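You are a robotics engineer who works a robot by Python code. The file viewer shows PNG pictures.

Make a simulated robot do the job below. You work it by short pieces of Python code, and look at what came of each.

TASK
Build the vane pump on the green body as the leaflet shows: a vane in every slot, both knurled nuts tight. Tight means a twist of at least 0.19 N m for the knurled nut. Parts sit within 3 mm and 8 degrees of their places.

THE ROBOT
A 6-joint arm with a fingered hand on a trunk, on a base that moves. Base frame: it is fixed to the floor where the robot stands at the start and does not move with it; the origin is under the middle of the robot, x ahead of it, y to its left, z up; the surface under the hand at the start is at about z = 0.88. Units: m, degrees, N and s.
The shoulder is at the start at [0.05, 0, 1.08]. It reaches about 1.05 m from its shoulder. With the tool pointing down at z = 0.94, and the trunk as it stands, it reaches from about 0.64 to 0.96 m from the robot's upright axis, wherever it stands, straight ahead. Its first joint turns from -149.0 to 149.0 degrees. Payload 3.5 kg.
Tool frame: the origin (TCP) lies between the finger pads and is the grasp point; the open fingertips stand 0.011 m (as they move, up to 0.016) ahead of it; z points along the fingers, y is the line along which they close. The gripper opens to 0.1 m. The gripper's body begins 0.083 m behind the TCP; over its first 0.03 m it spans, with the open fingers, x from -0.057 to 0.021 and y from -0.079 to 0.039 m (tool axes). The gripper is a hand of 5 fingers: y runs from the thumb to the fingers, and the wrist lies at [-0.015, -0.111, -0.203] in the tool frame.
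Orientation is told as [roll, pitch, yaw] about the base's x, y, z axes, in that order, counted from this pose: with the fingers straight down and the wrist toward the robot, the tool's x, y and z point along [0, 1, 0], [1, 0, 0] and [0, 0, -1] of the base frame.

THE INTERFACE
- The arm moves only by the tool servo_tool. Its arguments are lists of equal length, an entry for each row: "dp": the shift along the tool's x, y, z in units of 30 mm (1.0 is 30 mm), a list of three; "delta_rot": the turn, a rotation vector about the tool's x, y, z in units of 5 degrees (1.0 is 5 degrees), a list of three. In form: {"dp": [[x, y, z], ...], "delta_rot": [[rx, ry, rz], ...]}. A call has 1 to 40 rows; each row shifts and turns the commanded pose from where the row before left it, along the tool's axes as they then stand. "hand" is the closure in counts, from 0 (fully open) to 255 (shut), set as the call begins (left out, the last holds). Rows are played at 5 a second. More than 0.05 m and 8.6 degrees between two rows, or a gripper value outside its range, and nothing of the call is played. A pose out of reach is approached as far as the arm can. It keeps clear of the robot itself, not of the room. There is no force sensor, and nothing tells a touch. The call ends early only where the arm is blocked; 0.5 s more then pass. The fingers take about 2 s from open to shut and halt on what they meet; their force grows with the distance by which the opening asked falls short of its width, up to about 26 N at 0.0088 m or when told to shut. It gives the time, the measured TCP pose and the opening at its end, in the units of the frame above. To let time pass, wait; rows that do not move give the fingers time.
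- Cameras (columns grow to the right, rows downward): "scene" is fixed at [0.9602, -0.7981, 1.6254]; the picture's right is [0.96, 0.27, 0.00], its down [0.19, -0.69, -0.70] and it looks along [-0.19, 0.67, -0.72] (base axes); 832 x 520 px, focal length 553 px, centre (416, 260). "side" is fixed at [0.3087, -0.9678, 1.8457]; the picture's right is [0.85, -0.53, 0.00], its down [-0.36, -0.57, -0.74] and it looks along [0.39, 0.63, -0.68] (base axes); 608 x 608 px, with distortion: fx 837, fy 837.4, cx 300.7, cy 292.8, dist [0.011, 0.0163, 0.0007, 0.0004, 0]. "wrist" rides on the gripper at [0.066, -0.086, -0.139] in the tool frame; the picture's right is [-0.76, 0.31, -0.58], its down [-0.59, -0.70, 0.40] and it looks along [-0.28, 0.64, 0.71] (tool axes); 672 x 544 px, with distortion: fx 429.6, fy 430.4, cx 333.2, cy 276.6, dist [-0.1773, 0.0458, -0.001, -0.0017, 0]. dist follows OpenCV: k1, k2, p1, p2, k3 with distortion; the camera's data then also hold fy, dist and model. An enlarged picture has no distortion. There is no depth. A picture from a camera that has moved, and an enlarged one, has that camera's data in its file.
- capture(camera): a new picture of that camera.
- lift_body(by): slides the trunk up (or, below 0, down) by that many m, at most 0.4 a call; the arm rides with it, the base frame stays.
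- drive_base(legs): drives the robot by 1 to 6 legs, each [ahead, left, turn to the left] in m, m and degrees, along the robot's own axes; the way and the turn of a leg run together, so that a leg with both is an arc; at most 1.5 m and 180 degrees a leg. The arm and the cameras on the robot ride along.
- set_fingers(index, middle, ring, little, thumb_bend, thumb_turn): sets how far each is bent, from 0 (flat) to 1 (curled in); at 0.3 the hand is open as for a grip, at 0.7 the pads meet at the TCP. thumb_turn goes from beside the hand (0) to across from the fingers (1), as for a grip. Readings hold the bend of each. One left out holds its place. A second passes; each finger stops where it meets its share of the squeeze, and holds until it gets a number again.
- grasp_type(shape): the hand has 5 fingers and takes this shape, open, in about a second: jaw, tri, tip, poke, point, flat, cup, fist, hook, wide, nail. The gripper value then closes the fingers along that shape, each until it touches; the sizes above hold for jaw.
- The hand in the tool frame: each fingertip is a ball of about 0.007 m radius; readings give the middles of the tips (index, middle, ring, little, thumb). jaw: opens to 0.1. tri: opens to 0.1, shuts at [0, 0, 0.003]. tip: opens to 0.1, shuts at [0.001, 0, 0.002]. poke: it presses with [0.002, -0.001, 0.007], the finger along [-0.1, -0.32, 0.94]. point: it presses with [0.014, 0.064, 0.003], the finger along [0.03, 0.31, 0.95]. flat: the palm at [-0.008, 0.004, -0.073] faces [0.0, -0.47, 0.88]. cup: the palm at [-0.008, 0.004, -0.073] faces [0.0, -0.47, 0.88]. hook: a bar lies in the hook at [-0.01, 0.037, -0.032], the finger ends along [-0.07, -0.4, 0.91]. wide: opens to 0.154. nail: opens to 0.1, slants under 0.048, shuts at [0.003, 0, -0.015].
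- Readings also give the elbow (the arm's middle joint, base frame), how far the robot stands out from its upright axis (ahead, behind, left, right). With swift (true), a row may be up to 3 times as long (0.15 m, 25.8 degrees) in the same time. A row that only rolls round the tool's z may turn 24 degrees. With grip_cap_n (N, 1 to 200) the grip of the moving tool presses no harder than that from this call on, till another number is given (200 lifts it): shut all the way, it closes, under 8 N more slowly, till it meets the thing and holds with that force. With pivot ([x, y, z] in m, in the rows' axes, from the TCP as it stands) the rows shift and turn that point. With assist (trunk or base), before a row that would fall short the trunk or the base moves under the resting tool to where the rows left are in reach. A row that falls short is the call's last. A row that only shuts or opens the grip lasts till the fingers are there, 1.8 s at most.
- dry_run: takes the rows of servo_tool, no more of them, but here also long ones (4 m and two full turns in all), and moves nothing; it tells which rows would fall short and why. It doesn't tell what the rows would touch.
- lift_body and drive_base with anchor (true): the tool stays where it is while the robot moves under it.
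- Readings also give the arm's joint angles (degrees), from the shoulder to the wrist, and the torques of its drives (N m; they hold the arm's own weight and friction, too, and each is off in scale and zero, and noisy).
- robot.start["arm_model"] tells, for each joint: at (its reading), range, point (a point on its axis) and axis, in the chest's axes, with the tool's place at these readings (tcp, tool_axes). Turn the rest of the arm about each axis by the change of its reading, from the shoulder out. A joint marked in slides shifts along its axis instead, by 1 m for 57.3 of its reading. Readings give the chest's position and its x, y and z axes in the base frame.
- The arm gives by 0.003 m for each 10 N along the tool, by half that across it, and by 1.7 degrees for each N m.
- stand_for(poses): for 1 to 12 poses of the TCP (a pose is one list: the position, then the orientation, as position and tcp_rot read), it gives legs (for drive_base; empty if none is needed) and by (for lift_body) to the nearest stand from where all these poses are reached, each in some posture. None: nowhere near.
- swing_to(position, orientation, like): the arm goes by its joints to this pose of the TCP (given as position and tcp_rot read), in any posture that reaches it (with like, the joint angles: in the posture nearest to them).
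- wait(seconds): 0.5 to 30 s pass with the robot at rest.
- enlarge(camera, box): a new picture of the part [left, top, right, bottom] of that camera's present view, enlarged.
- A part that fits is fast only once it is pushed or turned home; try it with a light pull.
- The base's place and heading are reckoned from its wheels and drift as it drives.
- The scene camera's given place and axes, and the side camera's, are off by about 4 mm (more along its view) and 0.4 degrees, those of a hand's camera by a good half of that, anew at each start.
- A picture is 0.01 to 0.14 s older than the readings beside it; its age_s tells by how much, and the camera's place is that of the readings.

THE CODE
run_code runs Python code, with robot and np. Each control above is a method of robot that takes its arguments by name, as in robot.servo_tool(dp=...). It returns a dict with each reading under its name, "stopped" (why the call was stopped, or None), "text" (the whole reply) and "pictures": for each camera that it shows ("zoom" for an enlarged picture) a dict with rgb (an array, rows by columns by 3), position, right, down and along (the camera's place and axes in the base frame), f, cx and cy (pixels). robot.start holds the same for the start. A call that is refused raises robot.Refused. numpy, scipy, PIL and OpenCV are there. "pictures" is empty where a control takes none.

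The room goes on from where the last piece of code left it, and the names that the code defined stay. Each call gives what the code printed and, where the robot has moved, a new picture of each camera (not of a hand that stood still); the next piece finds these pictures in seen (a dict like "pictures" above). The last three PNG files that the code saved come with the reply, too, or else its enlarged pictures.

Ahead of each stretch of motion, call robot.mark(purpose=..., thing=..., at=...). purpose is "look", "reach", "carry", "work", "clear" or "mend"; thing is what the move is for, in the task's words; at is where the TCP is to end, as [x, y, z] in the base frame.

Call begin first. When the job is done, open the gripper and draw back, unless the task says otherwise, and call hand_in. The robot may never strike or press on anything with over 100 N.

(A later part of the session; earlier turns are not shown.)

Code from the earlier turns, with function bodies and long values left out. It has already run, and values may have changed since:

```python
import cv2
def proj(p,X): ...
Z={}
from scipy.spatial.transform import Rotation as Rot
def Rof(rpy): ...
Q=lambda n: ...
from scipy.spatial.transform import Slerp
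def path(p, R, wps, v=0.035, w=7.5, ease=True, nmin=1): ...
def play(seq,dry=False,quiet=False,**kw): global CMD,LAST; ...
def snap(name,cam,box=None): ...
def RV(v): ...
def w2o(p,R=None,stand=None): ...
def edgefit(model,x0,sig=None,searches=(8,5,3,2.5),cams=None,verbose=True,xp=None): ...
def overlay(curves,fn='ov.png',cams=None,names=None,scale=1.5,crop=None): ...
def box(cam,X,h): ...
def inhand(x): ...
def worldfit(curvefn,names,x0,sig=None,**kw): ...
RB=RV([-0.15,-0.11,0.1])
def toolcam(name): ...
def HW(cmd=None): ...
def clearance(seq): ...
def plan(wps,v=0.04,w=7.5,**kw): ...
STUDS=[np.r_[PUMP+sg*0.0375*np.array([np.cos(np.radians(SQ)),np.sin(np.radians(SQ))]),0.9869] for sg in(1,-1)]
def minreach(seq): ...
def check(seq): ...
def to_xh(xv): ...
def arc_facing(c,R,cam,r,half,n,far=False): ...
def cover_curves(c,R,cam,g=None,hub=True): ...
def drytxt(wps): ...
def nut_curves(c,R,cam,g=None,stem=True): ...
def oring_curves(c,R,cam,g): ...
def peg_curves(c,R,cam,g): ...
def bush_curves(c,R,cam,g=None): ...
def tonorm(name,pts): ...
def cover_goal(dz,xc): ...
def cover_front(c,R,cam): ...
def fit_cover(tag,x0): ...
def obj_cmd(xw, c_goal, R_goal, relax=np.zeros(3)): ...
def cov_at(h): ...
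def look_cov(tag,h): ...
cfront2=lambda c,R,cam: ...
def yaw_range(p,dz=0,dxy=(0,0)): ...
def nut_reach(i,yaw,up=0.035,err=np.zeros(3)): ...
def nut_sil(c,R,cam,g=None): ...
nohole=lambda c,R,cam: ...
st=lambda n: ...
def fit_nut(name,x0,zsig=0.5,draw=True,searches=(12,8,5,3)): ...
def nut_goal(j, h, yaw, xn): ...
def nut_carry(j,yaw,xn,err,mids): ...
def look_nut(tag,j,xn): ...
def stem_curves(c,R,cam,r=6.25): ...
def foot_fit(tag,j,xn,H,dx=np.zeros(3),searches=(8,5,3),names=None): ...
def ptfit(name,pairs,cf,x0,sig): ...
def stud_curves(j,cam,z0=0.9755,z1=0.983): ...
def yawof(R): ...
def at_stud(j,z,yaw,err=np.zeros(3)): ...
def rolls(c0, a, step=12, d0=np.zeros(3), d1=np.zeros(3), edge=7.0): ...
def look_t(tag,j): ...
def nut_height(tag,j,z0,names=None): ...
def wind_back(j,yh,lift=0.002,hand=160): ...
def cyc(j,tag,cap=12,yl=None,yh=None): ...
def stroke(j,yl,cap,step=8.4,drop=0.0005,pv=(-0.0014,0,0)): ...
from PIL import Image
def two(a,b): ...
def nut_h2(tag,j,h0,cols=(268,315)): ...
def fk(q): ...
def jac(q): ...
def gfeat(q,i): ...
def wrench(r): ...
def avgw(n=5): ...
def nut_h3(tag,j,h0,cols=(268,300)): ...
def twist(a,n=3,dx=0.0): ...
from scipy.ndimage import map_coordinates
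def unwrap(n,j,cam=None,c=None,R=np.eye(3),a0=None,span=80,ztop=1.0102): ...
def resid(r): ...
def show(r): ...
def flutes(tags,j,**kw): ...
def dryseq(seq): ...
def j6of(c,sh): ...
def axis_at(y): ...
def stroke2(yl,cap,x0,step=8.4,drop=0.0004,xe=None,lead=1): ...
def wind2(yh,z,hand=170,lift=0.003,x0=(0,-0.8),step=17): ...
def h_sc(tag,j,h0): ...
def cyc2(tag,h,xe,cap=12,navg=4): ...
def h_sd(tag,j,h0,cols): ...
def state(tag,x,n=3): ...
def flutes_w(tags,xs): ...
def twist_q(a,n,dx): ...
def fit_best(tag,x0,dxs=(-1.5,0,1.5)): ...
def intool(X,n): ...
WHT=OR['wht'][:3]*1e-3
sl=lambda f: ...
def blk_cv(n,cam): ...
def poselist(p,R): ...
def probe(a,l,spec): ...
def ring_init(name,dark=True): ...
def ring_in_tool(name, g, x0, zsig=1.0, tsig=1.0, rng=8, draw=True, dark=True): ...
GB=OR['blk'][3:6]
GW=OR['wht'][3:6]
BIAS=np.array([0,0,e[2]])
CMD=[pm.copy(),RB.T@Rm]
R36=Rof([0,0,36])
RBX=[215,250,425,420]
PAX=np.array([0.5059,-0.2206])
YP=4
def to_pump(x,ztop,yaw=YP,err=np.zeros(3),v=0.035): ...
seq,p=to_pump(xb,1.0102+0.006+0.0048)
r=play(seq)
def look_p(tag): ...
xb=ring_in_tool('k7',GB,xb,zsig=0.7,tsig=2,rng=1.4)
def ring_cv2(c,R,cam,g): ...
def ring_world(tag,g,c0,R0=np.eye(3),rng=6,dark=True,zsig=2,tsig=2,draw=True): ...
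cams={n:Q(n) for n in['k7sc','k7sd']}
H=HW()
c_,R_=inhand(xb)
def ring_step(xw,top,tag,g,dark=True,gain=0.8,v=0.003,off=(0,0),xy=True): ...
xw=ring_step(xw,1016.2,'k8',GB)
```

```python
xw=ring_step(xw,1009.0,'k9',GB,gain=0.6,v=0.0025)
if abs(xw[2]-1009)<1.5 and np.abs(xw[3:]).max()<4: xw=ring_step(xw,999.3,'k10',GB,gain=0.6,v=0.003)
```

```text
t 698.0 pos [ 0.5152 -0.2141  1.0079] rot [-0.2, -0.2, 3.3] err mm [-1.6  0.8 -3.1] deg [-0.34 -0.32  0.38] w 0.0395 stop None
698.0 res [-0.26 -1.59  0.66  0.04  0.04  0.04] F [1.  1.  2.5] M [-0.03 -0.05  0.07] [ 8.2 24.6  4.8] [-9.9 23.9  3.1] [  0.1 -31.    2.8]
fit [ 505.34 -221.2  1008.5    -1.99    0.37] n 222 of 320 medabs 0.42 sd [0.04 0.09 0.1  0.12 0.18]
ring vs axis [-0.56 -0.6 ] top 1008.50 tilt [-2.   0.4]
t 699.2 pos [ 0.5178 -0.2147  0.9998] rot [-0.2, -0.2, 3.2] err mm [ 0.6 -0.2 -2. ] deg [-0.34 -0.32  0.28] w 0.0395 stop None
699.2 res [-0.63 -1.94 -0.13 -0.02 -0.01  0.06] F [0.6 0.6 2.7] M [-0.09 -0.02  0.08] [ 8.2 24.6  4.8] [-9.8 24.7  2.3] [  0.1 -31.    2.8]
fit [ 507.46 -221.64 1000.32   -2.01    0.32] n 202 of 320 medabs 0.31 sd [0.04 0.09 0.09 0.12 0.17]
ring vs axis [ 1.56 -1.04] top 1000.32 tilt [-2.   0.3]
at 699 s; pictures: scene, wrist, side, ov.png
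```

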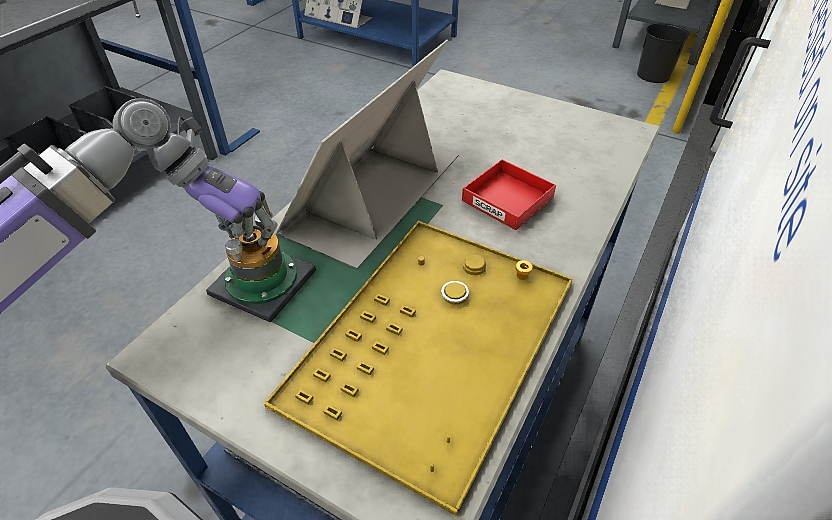

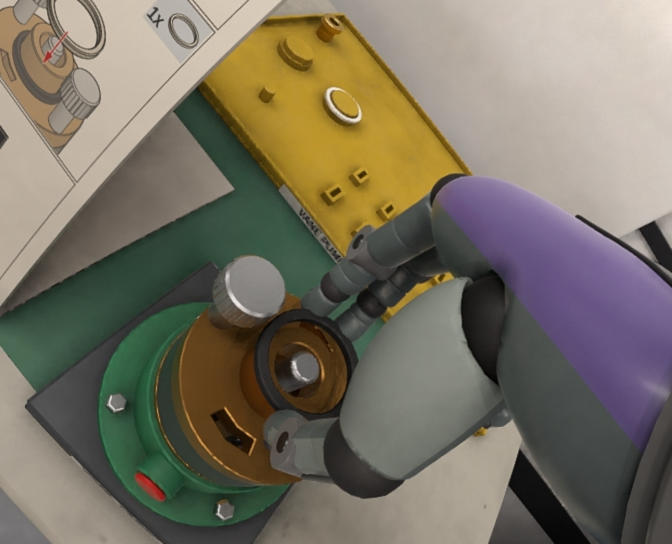

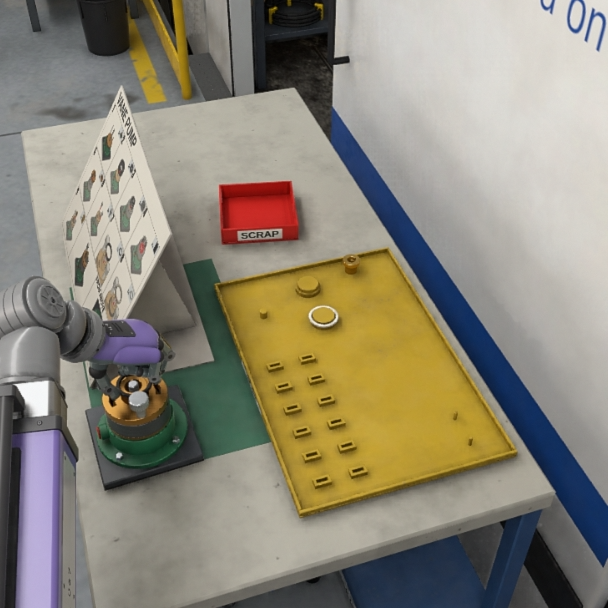

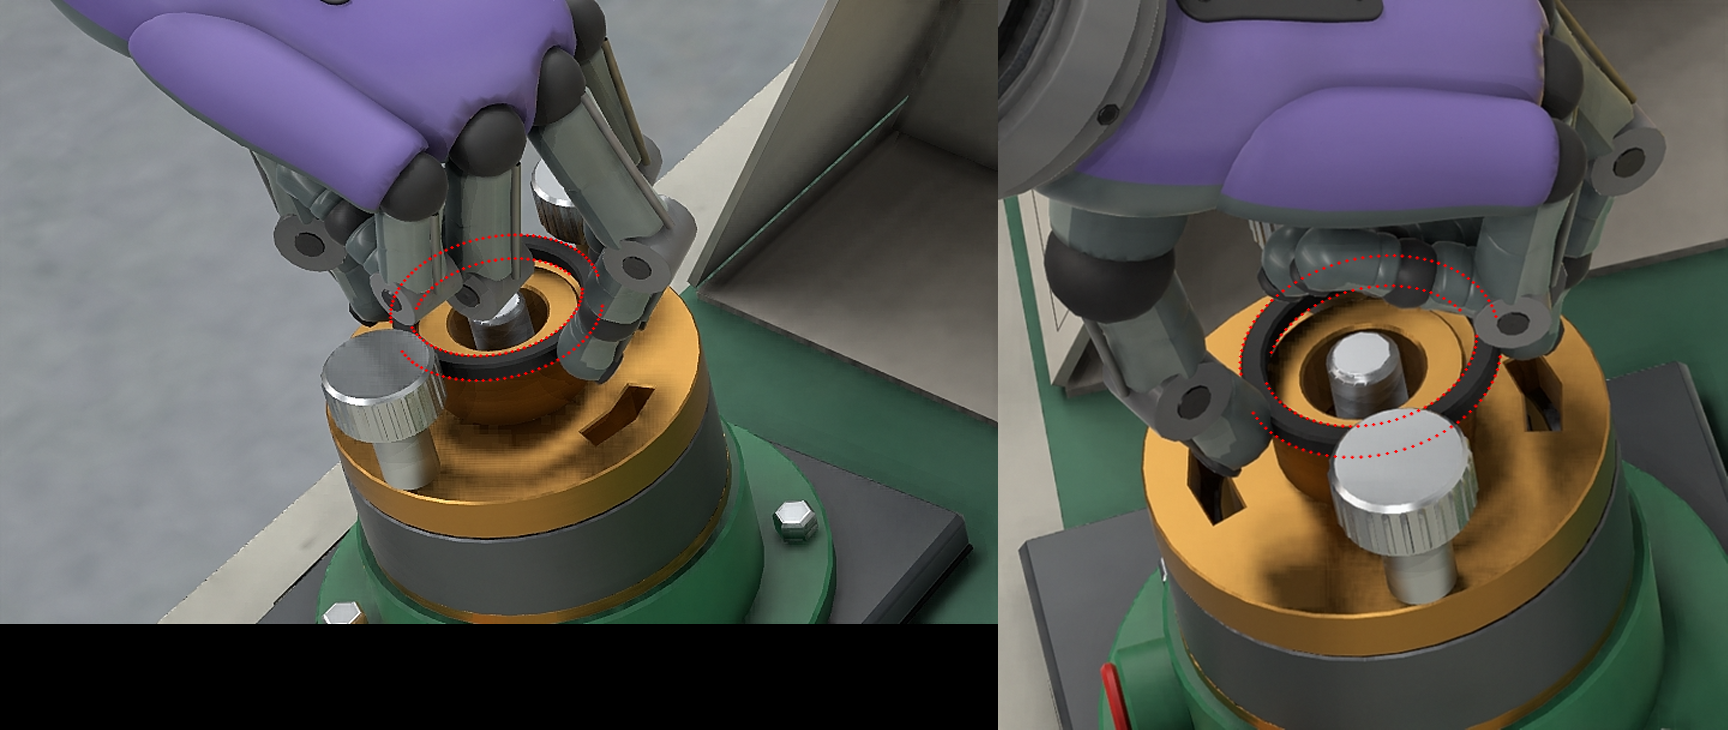

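```python
OFF=np.array([-0.15,0.1])
xw=ring_step(xw,999.0,'k11',GB,gain=0.75,v=0.0015,off=OFF)
if np.linalg.norm(xw[:2]-PAX*1e3-OFF)<0.8:
    xw=ring_step(xw,994.0,'k12',GB,gain=0.4,v=0.002,off=OFF)
```

```text
t 699.8 pos [ 0.516  -0.2133  0.9994] rot [-0.3, -0.2, 3.3] err mm [ 0.1  0.4 -1.1] deg [-0.44 -0.33  0.38] w 0.0393 stop None
699.8 res [-0.32 -1.68  0.31  0.07 -0.02 -0.1 ] F [0.6 0.8 2.6] M [-0.02 -0.07 -0.07] [ 8.2 24.6  4.8] [-8.2 24.4  3.7] [ -1.2 -30.4   2.8]
fit [ 507.1  -220.03  999.67   -4.55    1.97] n 181 of 320 medabs 0.94 sd [0.05 0.12 0.12 0.16 0.21]
ring vs axis [1.2  0.57] top 999.67 tilt [-4.5  2. ]
at 700 s; pictures: scene, wrist, side, ov.png
```

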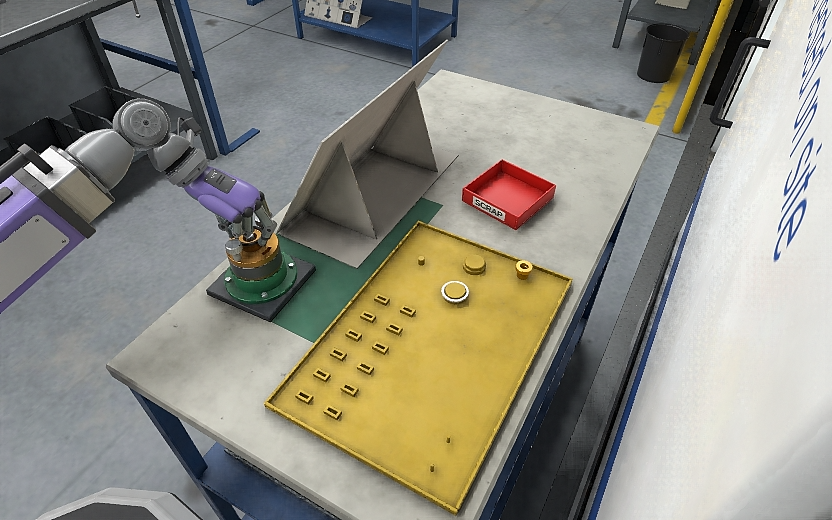

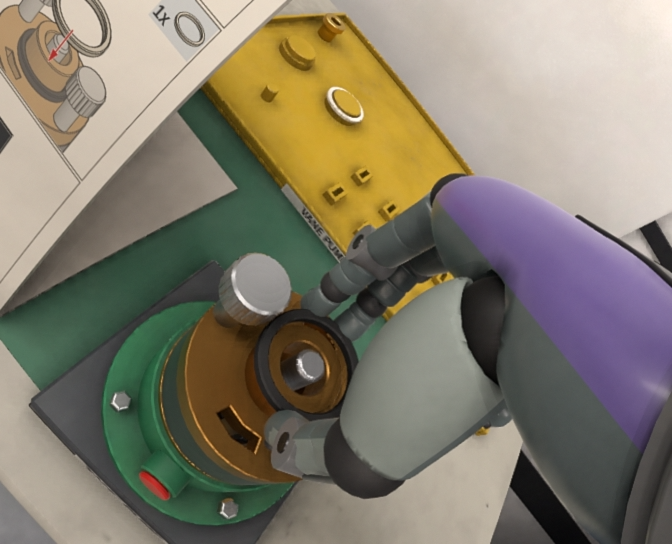

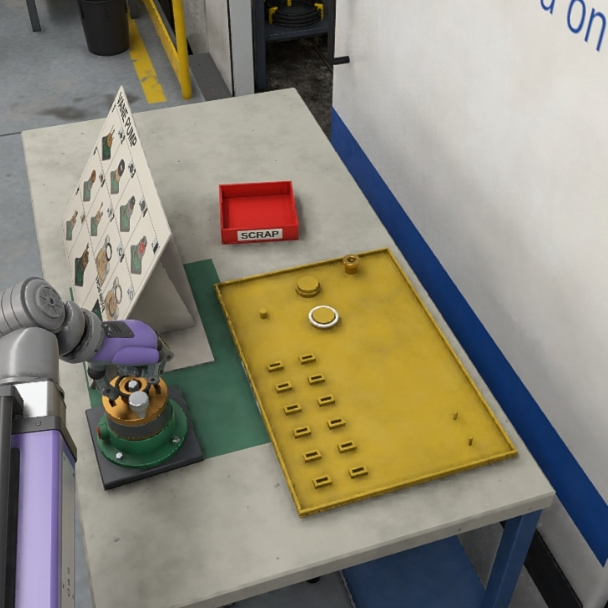

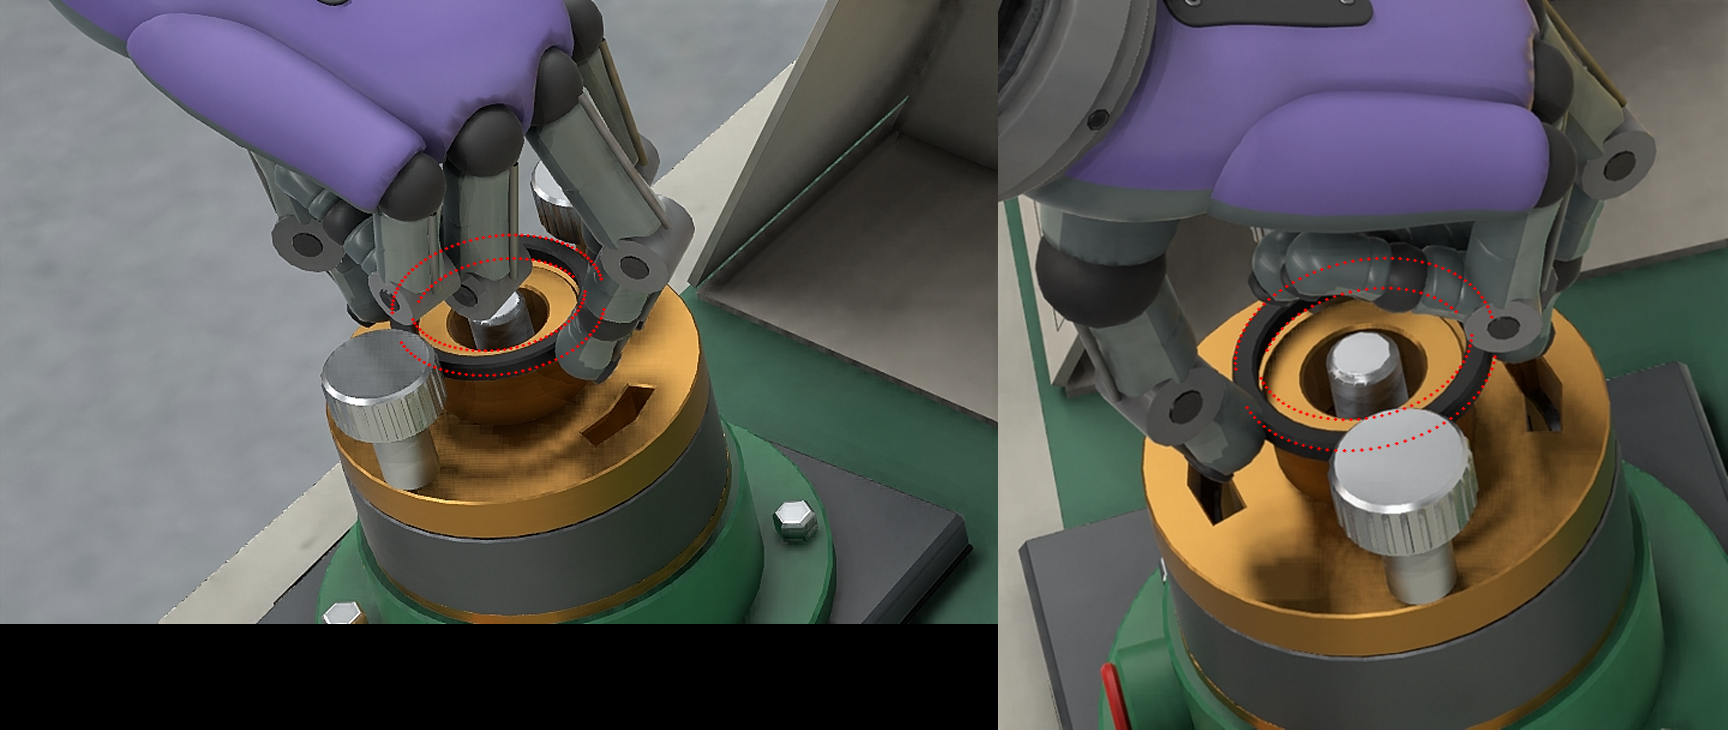

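```python
import io,contextlib
def ring_world(tag,g,c0,R0=np.eye(3),rng=1.2,dark=True,zsig=2,tsig=2,draw=True):
    names=[tag+'sc',tag+'sd'];cams={n:Q(n) for n in names}
    m=lambda x:[(n,cv) for n in names for cv in ring_cv2(x[:3]*1e-3,RV([x[3],x[4],0]),cams[n],g)]
    t0=np.degrees([-R0[1,2],R0[0,2]]);out=[];rng=min(rng,1.3)
    for d in[(0,0,0),(rng,0,0),(-rng,0,0),(0,rng,0),(0,-rng,0),(0,0,1.2),(0,0,-1.2),(rng,-rng,1),(-rng,rng,-1)]:
        s=io.StringIO()
        with contextlib.redirect_stdout(s): x=edgefit(m,np.r_[c0*1e3+d,t0],sig=[3,3,zsig,tsig,tsig],cams=cams,searches=(5,3,2.5),xp=np.r_[c0*1e3,t0])
        t=s.getvalue();n=int(t.split(' n ')[1].split()[0]);med=float(t.split('medabs ')[1].split()[0]);out.append((n/(0.4+med),t,x))
    o=max(out,key=lambda a:a[0]);x=o[2];print(o[1].strip())
    if draw: overlay(m(x),'ov.png',cams=cams,scale=1.2)
    print('ring vs axis',np.round(x[:2]-PAX*1e3,2),'top %.2f'%x[2],'tilt',np.round(x[3:],1));return x
xw=ring_world('k11',GB,np.array([506.0,-220.5,999.6])*1e-3,RV([-2,0.3,0]))
```

```text
fit [ 506.06 -220.59  998.99   -1.91    0.1 ] n 204 of 320 medabs 0.32 sd [0.04 0.09 0.1  0.12 0.17]
ring vs axis [0.16 0.01] top 998.99 tilt [-1.9  0.1]
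at 700 s; pictures: ov.png
```

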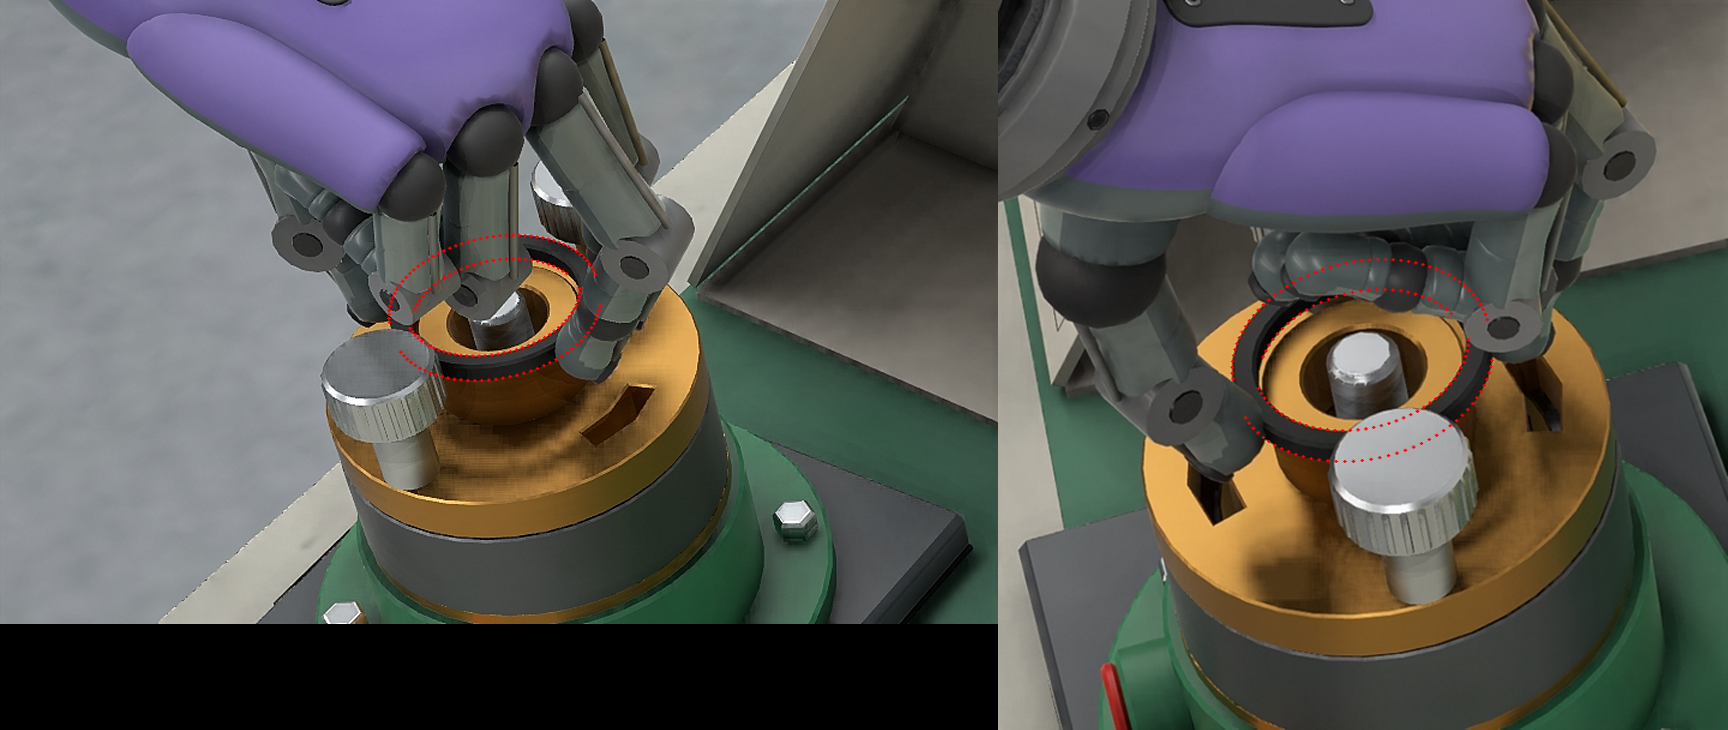

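```python
xw=ring_step(xw,994.0,'k12',GB,gain=0.0,v=0.002,off=OFF)
if abs(xw[2]-994)<1.6 and np.abs(xw[3:]).max()<4: xw=ring_step(xw,985.8,'k13',GB,gain=0.0,v=0.003,off=OFF)
xb2=ring_in_tool('k13' if 'k13' in Z else 'k12',GB,xb,zsig=0.7,tsig=2,rng=1.4,draw=False)
```

```text
t 700.9 pos [ 0.5158 -0.2117  0.9932] rot [-0.3, -0.2, 3.2] err mm [-0.1  2.  -2.3] deg [-0.44 -0.33  0.28] w 0.0396 stop None
700.9 res [-0.05 -1.03  0.53  0.   -0.11  0.02] F [0.5 0.6 1.6] M [ 0.01 -0.08  0.09] [ 8.2 24.6  4.8] [-8.2 24.4  3.7] [ -1.2 -30.4   2.8]
fit [ 505.19 -220.57  993.89   -1.56   -0.42] n 176 of 320 medabs 0.52 sd [0.04 0.1  0.1  0.16 0.18]
ring vs axis [-0.71  0.03] top 993.89 tilt [-1.6 -0.4]
t 702.0 pos [ 0.5159 -0.2137  0.9857] rot [-0.2, -0.2, 3.2] err mm [ 0.  -0.  -1.7] deg [-0.34 -0.32  0.28] w 0.0378 stop None
702.0 res [ 0.43 -2.46 -0.24  0.19 -0.03 -0.03] F [0.4 1.4 4.5] M [-0.02  0.02 -0.04] [ 8.1 24.6  3.4] [-9.  23.5  2.8] [ -0.3 -29.7   2.8]
fit [ 505.99 -219.12  985.22   -0.84    0.15] n 189 of 320 medabs 0.72 sd [0.04 0.1  0.11 0.17 0.21]
ring vs axis [0.09 1.48] top 985.22 tilt [-0.8  0.1]
fit [ 1.3  -2.43  0.87 -0.64 -4.96] n 90 of 130 medabs 0.50 sd [0.09 0.13 0.25 0.27 0.29]
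at 702 s; pictures: scene, wrist, side, ov.png
```

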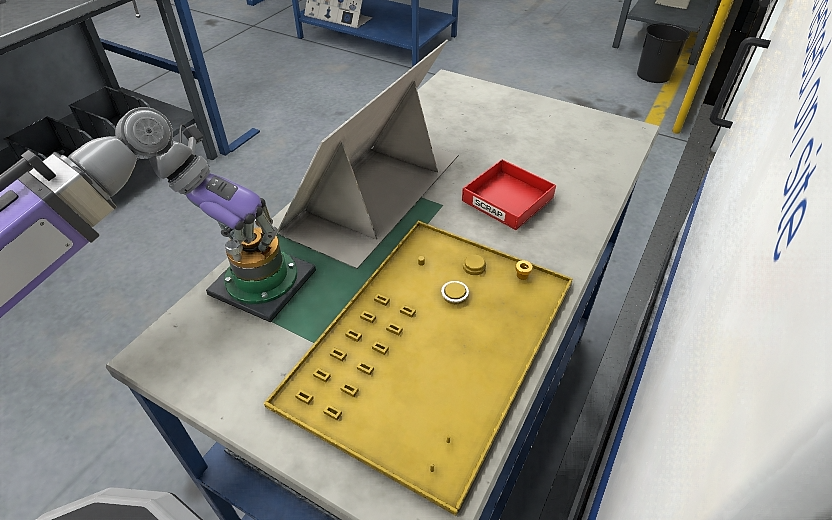

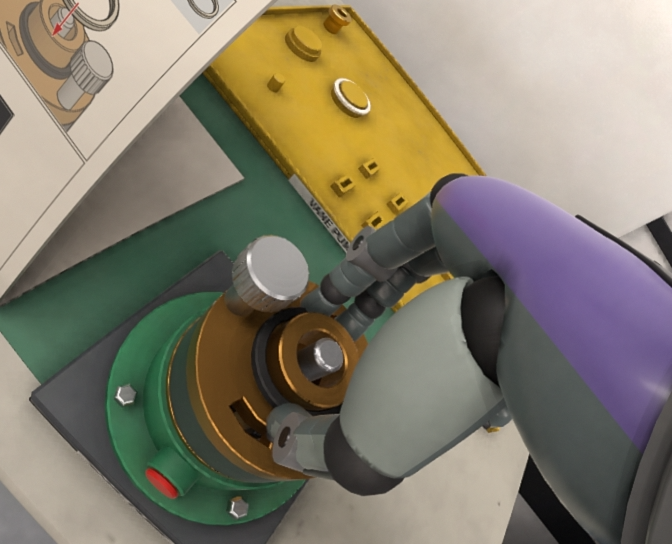

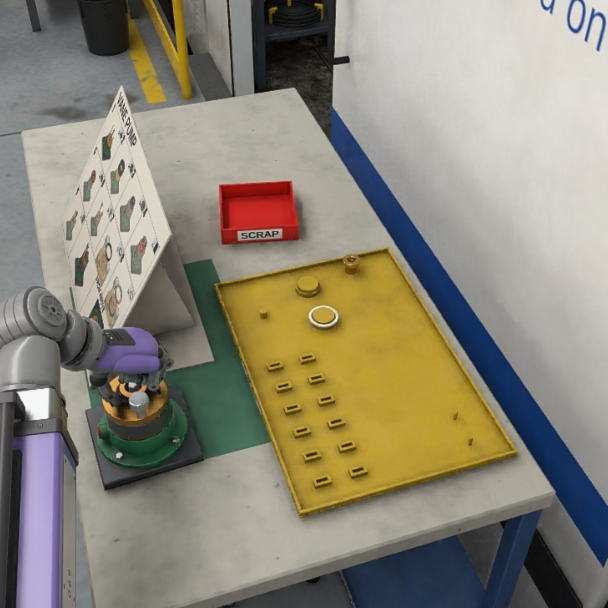

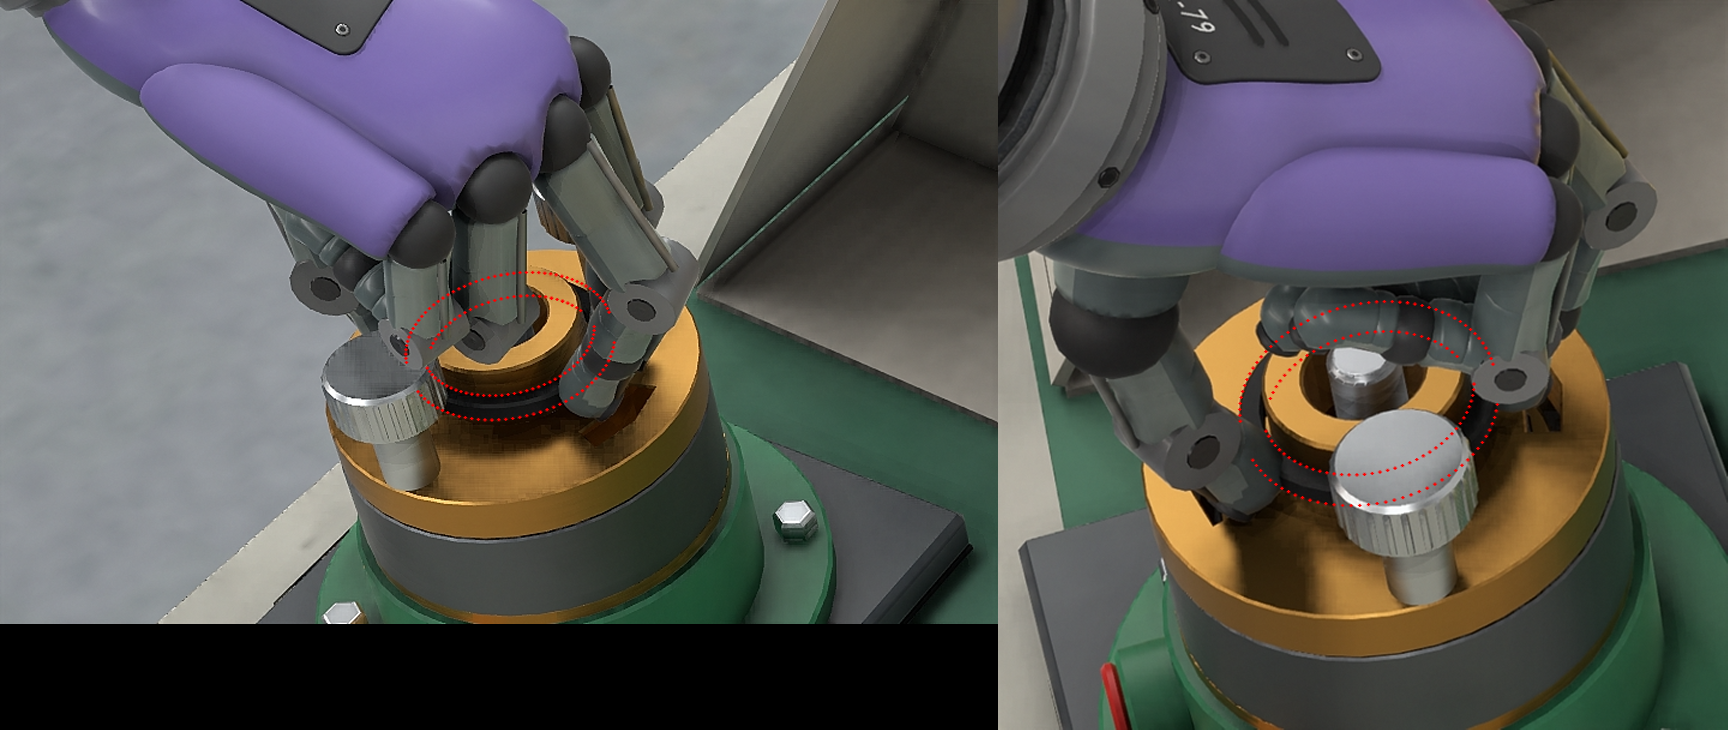

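```python
robot.mark(purpose='clear',thing='black O-ring',at=[0.508,-0.2206,0.988])
c1=(CMD[0]+[0,0,0.001],CMD[1]);r=play([tuple(CMD),c1,c1],hand=110);show(r)
look_p('k14');xw=ring_world('k14',GB,np.array([505.8,-220.5,979.9])*1e-3,np.eye(3))
Image.fromarray(Z['k14']['rgb']).save('d1.png')
```

```text
t 703.6 pos [ 0.5155 -0.2134  0.9861] rot [-0.2, -0.1, 3.2] err mm [-0.4  0.3 -2.3] deg [-0.34 -0.22  0.28] w 0.0577 stop None
703.6 res [-0.51 -1.85 -0.34  0.02  0.03  0.1 ] F [0.5 0.5 2.7] M [-0.1   0.03  0.08] [ 9.6 35.   4. ] [-9.2 34.8  3.9] [ -0.1 -37.1   3.4]
fit [ 505.88 -219.89  979.78   -0.05    0.05] n 211 of 320 medabs 0.52 sd [0.04 0.09 0.09 0.18 0.19]
ring vs axis [-0.02  0.71] top 979.78 tilt [-0.  0.]
at 706 s; pictures: scene, wrist, side, ov.png, d1.png
```

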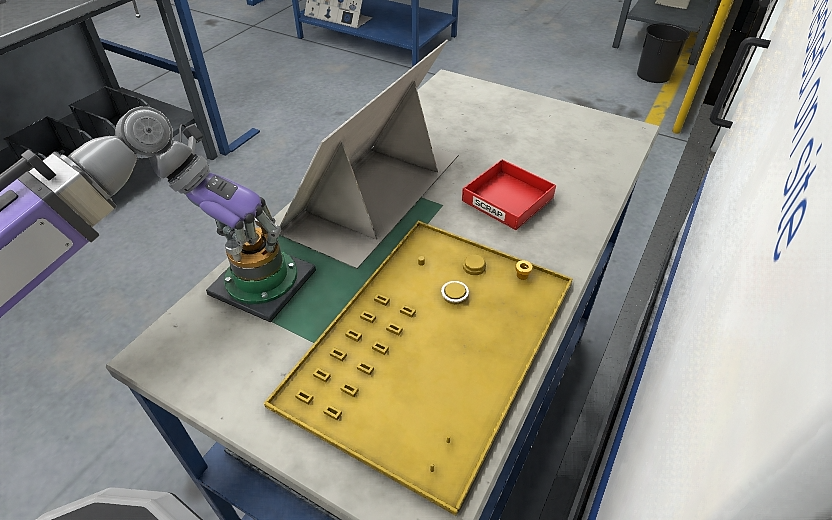

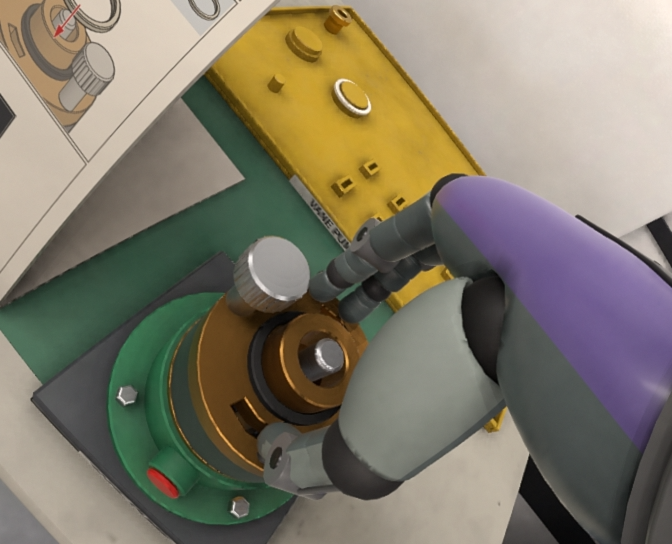

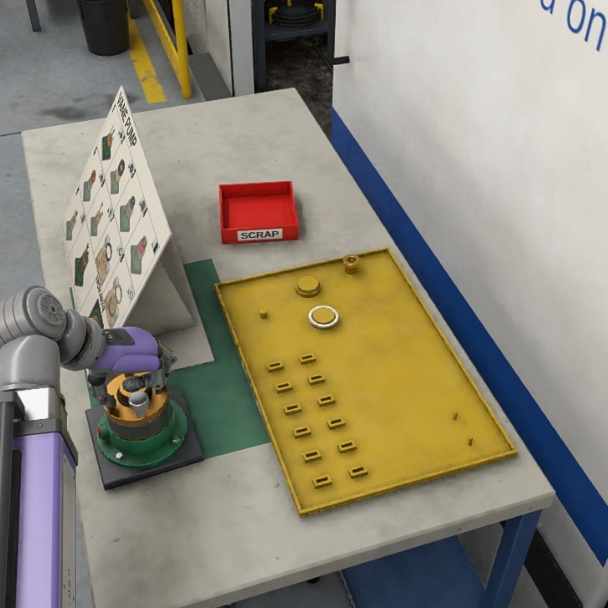

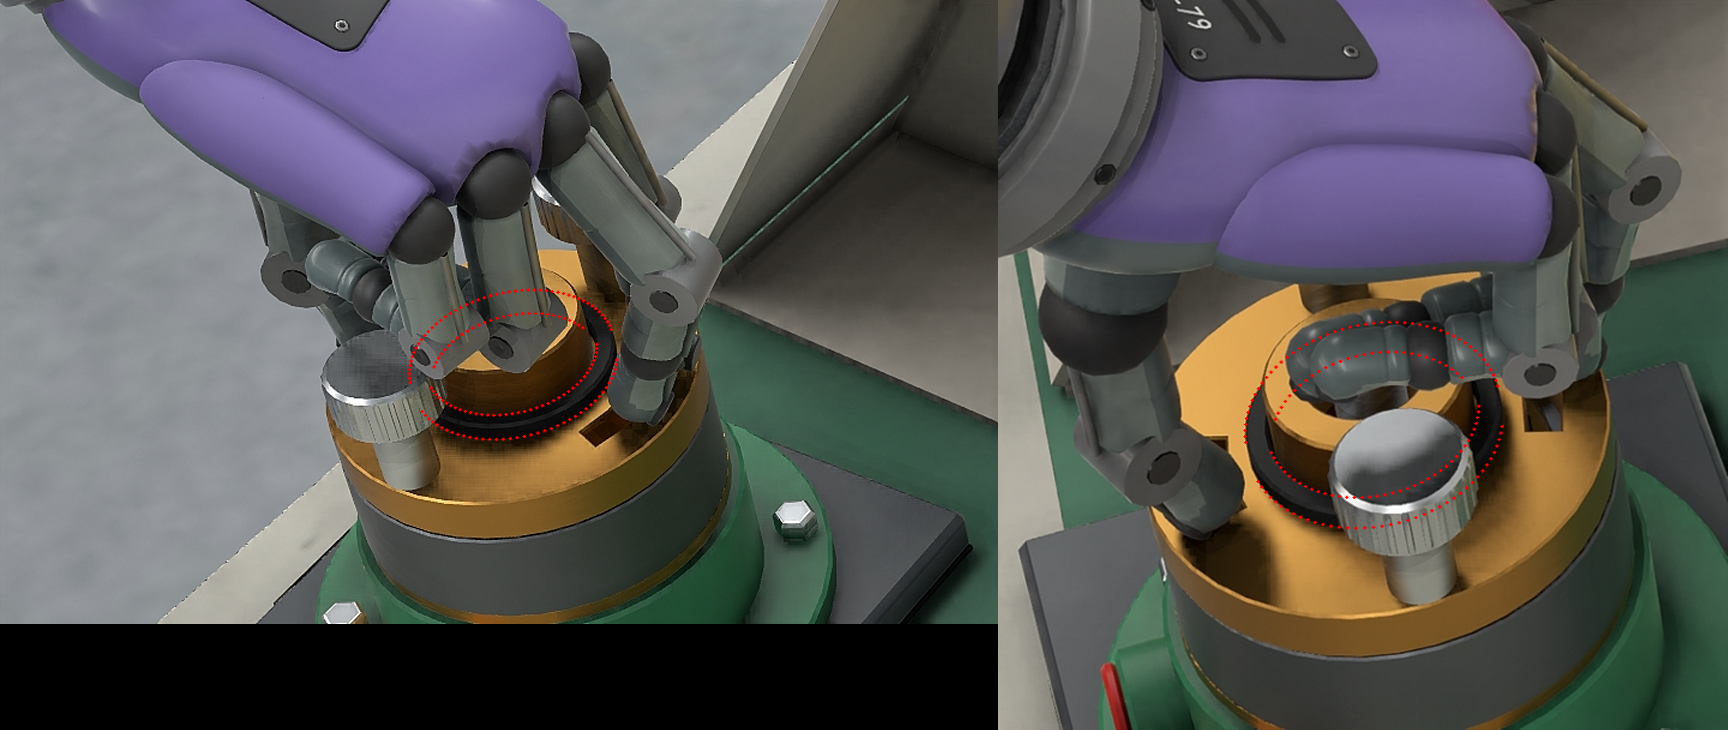

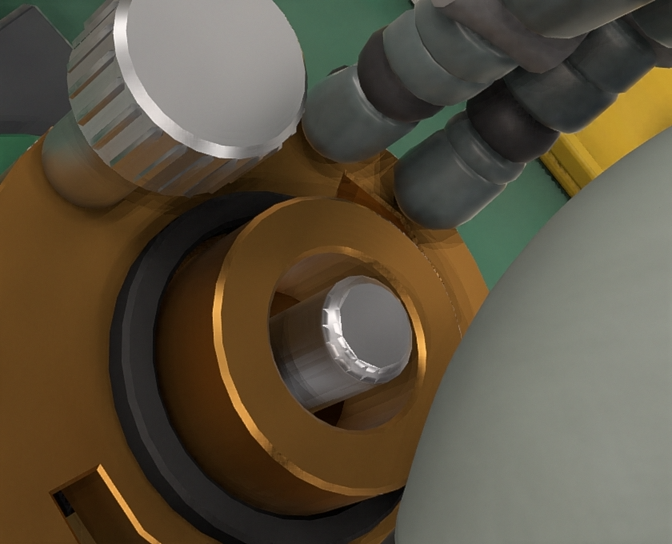

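```python
def from_pump(pg,R1,stop=0.001,up=0.040):
    p0,R0_=HW();sl=lambda f:Slerp([0,1],Rot.from_matrix([R0_,R1]))([f]).as_matrix()[0];zt=max(p0[2]+up,1.03)
    wps=[(np.r_[p0[:2],zt-0.008],R0_),(np.r_[p0[:2]+[0.02,-0.014],zt+0.006],R0_),(np.array([0.62,-0.285,zt+0.006]),sl(.12)),(np.array([0.755,-0.245,0.995]),sl(.6)),(pg+[-0.012,-0.012,0.04],R1),(pg+[0,0,0.015],R1),(pg+[0,0,stop],R1)]
    n0=zt-0.014-p0[2];pre=path(CMD[0],CMD[1],[(CMD[0]+[0,0,n0],CMD[1])],v=0.011,ease=False)
    o=[(w2o(a,b)[0]-BIAS,RB.T@w2o(a,b)[1]) for a,b in wps];seq=pre+path(*pre[-1],o,v=0.035);seq+=[seq[-1]];check(seq);print(len(seq),clearance(seq),minreach(seq));assert clearance(seq)[0]>0.025;return seq
XR=np.array([0,-1.0,1.5]);pg=WHT-R36@XR*1e-3;seq=from_pump(pg,R36,stop=0.002)
robot.mark(purpose='reach',thing='white back-up ring',at=[float(v) for v in pg])
r=play(seq,hand=100);snap('l0','wrist',RBX);xb=ring_in_tool('l0',GW,np.r_[XR+[0,0,2],0,0,0],zsig=1.5,tsig=0.5,rng=5,dark=False)
```

```text
19 (np.float64(0.05275578125818585), (11, 0)) 0.5038392136779273
t 714.4 pos [ 0.8591 -0.159   0.9013] rot [-0.1, 0.0, 35.2] err mm [-0.2  2.3 -0.7] deg [-0.23 -0.17  0.28] w 0.0612 stop None
fit [-2.85  1.17  3.94  1.82  0.99] n 94 of 130 medabs 0.46 sd [0.13 0.19 0.34 0.25 0.2 ]
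at 714 s; pictures: scene, wrist, side, ov.png
```

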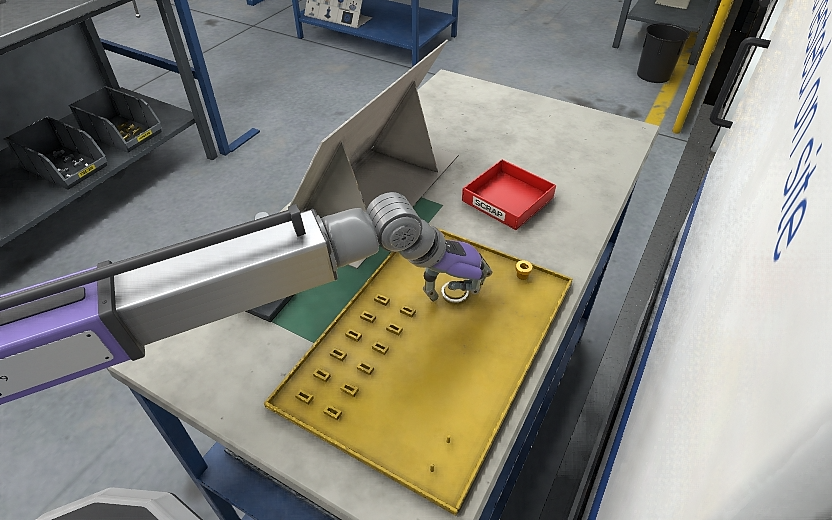

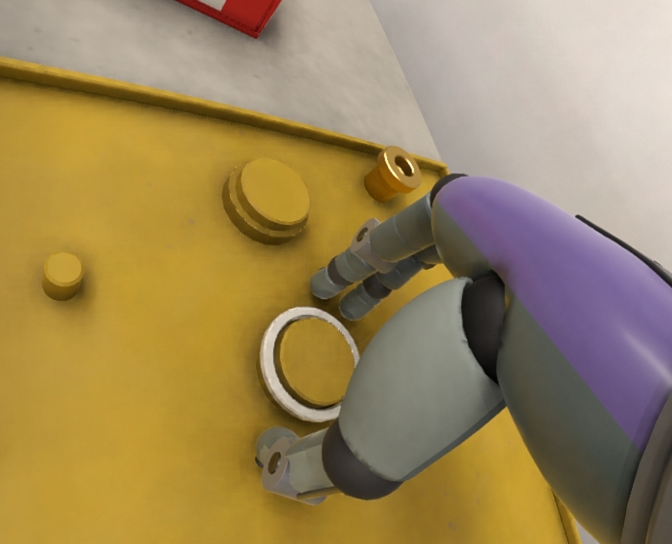

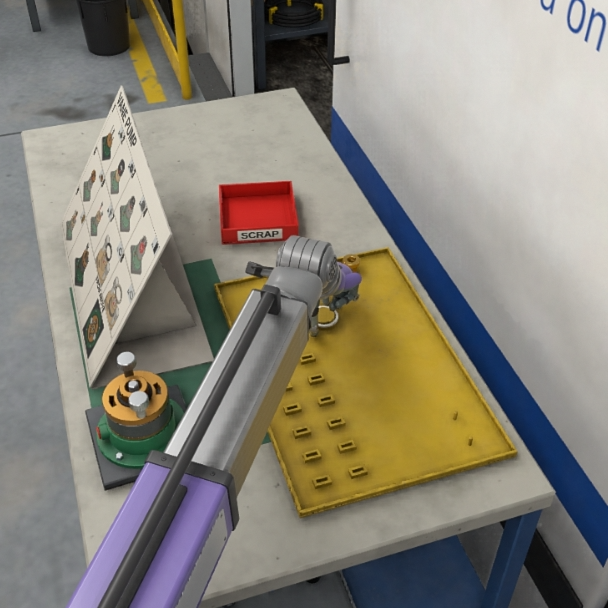

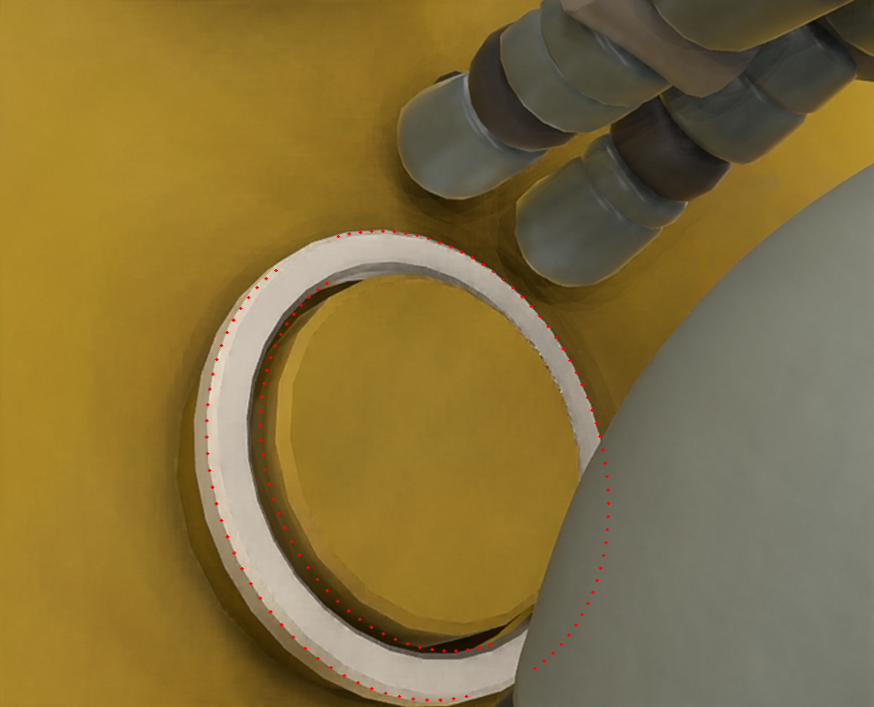

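```python
RBX=[215,262,425,432]
def ring_in_tool(name,g,x0,zsig=1.0,tsig=1.0,rng=1.5,draw=True,dark=True,dz=(0,)):
    q=toolcam(name);mm=lambda x:[(name,cv) for cv in oring_curves(*inhand(np.r_[x,0]),q,g)];out=[];x0=np.array(x0)[:5]
    for d in[(a,b,c,0,0) for a,b in[(0,0),(rng,0),(-rng,0),(0,rng),(0,-rng)] for c in dz]:
        s=io.StringIO()
        with contextlib.redirect_stdout(s): x=edgefit(mm,x0+d,sig=[3,3,zsig,tsig,tsig],cams={name:q},searches=(7,4,3),xp=x0)
        t=s.getvalue();n=int(t.split(' n ')[1].split()[0]);med=float(t.split('medabs ')[1].split()[0]);out.append((n/(0.4+med),t,x))
    o=max(out,key=lambda a:a[0]);x=o[2];print(o[1].strip())
    if draw: overlay(mm(x),'ov.png',cams={name:q},scale=1.3)
    return np.r_[x,0]
snap('l0','wrist',RBX);xb=ring_in_tool('l0',GW,[-1.8,0,3,0.2,0,0],zsig=1.5,tsig=0.4,dz=(0,-1.5))
snap('l0b','wrist',[330,120,450,217]);Image.fromarray(Z['l0b']['rgb']).save('d1.png')
```

```text
fit [-1.67 -0.42  2.61  0.27 -0.03] n 109 of 130 medabs 0.35 sd [0.08 0.11 0.2  0.17 0.18]
at 714 s; pictures: ov.png, d1.png
```

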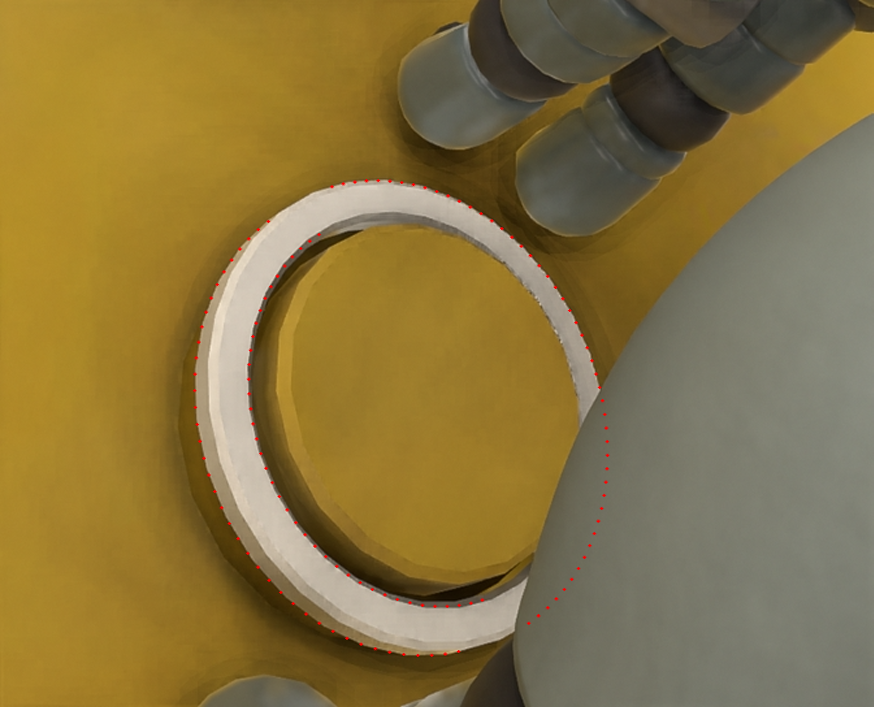

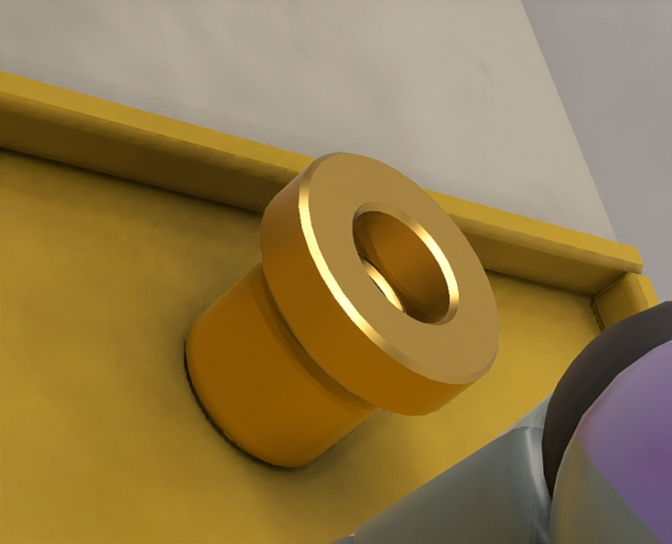

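```python
d=CMD[1]@(xb[:3]-XR)*1e-3
print(d)
c1=(CMD[0]+d,CMD[1])
robot.mark(purpose="reach",thing="white back-up ring",at=[float(v) for v in HW(c1)[0]])
r=play([c1]*5,hand=255,grip_cap_n=7)
print(r['fingertips'])
robot.mark(purpose="carry",thing="white back-up ring",at=[0.5059,-0.2206,1.02])
r=play(path(CMD[0],CMD[1],[(CMD[0]+[0,0,0.016],CMD[1])],v=0.005,ease=False))
snap('w1','wrist',RBX); xb1=ring_in_tool('w1',GW,np.r_[XR,0,0],zsig=1.5,tsig=2,dz=(0,2))
print(xb1,r['fingertips'])
```

```text
[ 0.0014 -0.001  -0.0011]
t 715.9 pos [ 0.8599 -0.1592  0.9024] rot [-0.1, 0.0, 35.2] err mm [-0.8  3.1  1.5] deg [-0.23 -0.17  0.28] w 0.0413 stop None
[[0.0092, 0.0258, 0.0041], [-0.0089, 0.026, 0.0041], [-0.0228, -0.0159, -0.041], [-0.0334, -0.0157, -0.0474], [-0.0001, -0.034, 0.0027]]
t 717.1 pos [ 0.8604 -0.1608  0.916 ] rot [-0.1, 0.0, 35.2] err mm [-0.3  1.5 -0.9] deg [-0.23 -0.17  0.28] w 0.0397 stop None
fit [ 0.   -3.71  2.82  0.65 -0.54] n 96 of 130 medabs 0.48 sd [0.09 0.14 0.25 0.23 0.21]
[ 0.0038 -3.7052  2.822   0.6473 -0.5428  0.    ] [[0.0091, 0.0238, 0.0043], [-0.0086, 0.0242, 0.003], [-0.0229, -0.0191, -0.0525], [-0.0304, -0.0182, -0.059], [-0.0004, -0.032, 0.003]]
at 717 s; pictures: scene, wrist, side, ov.png
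```

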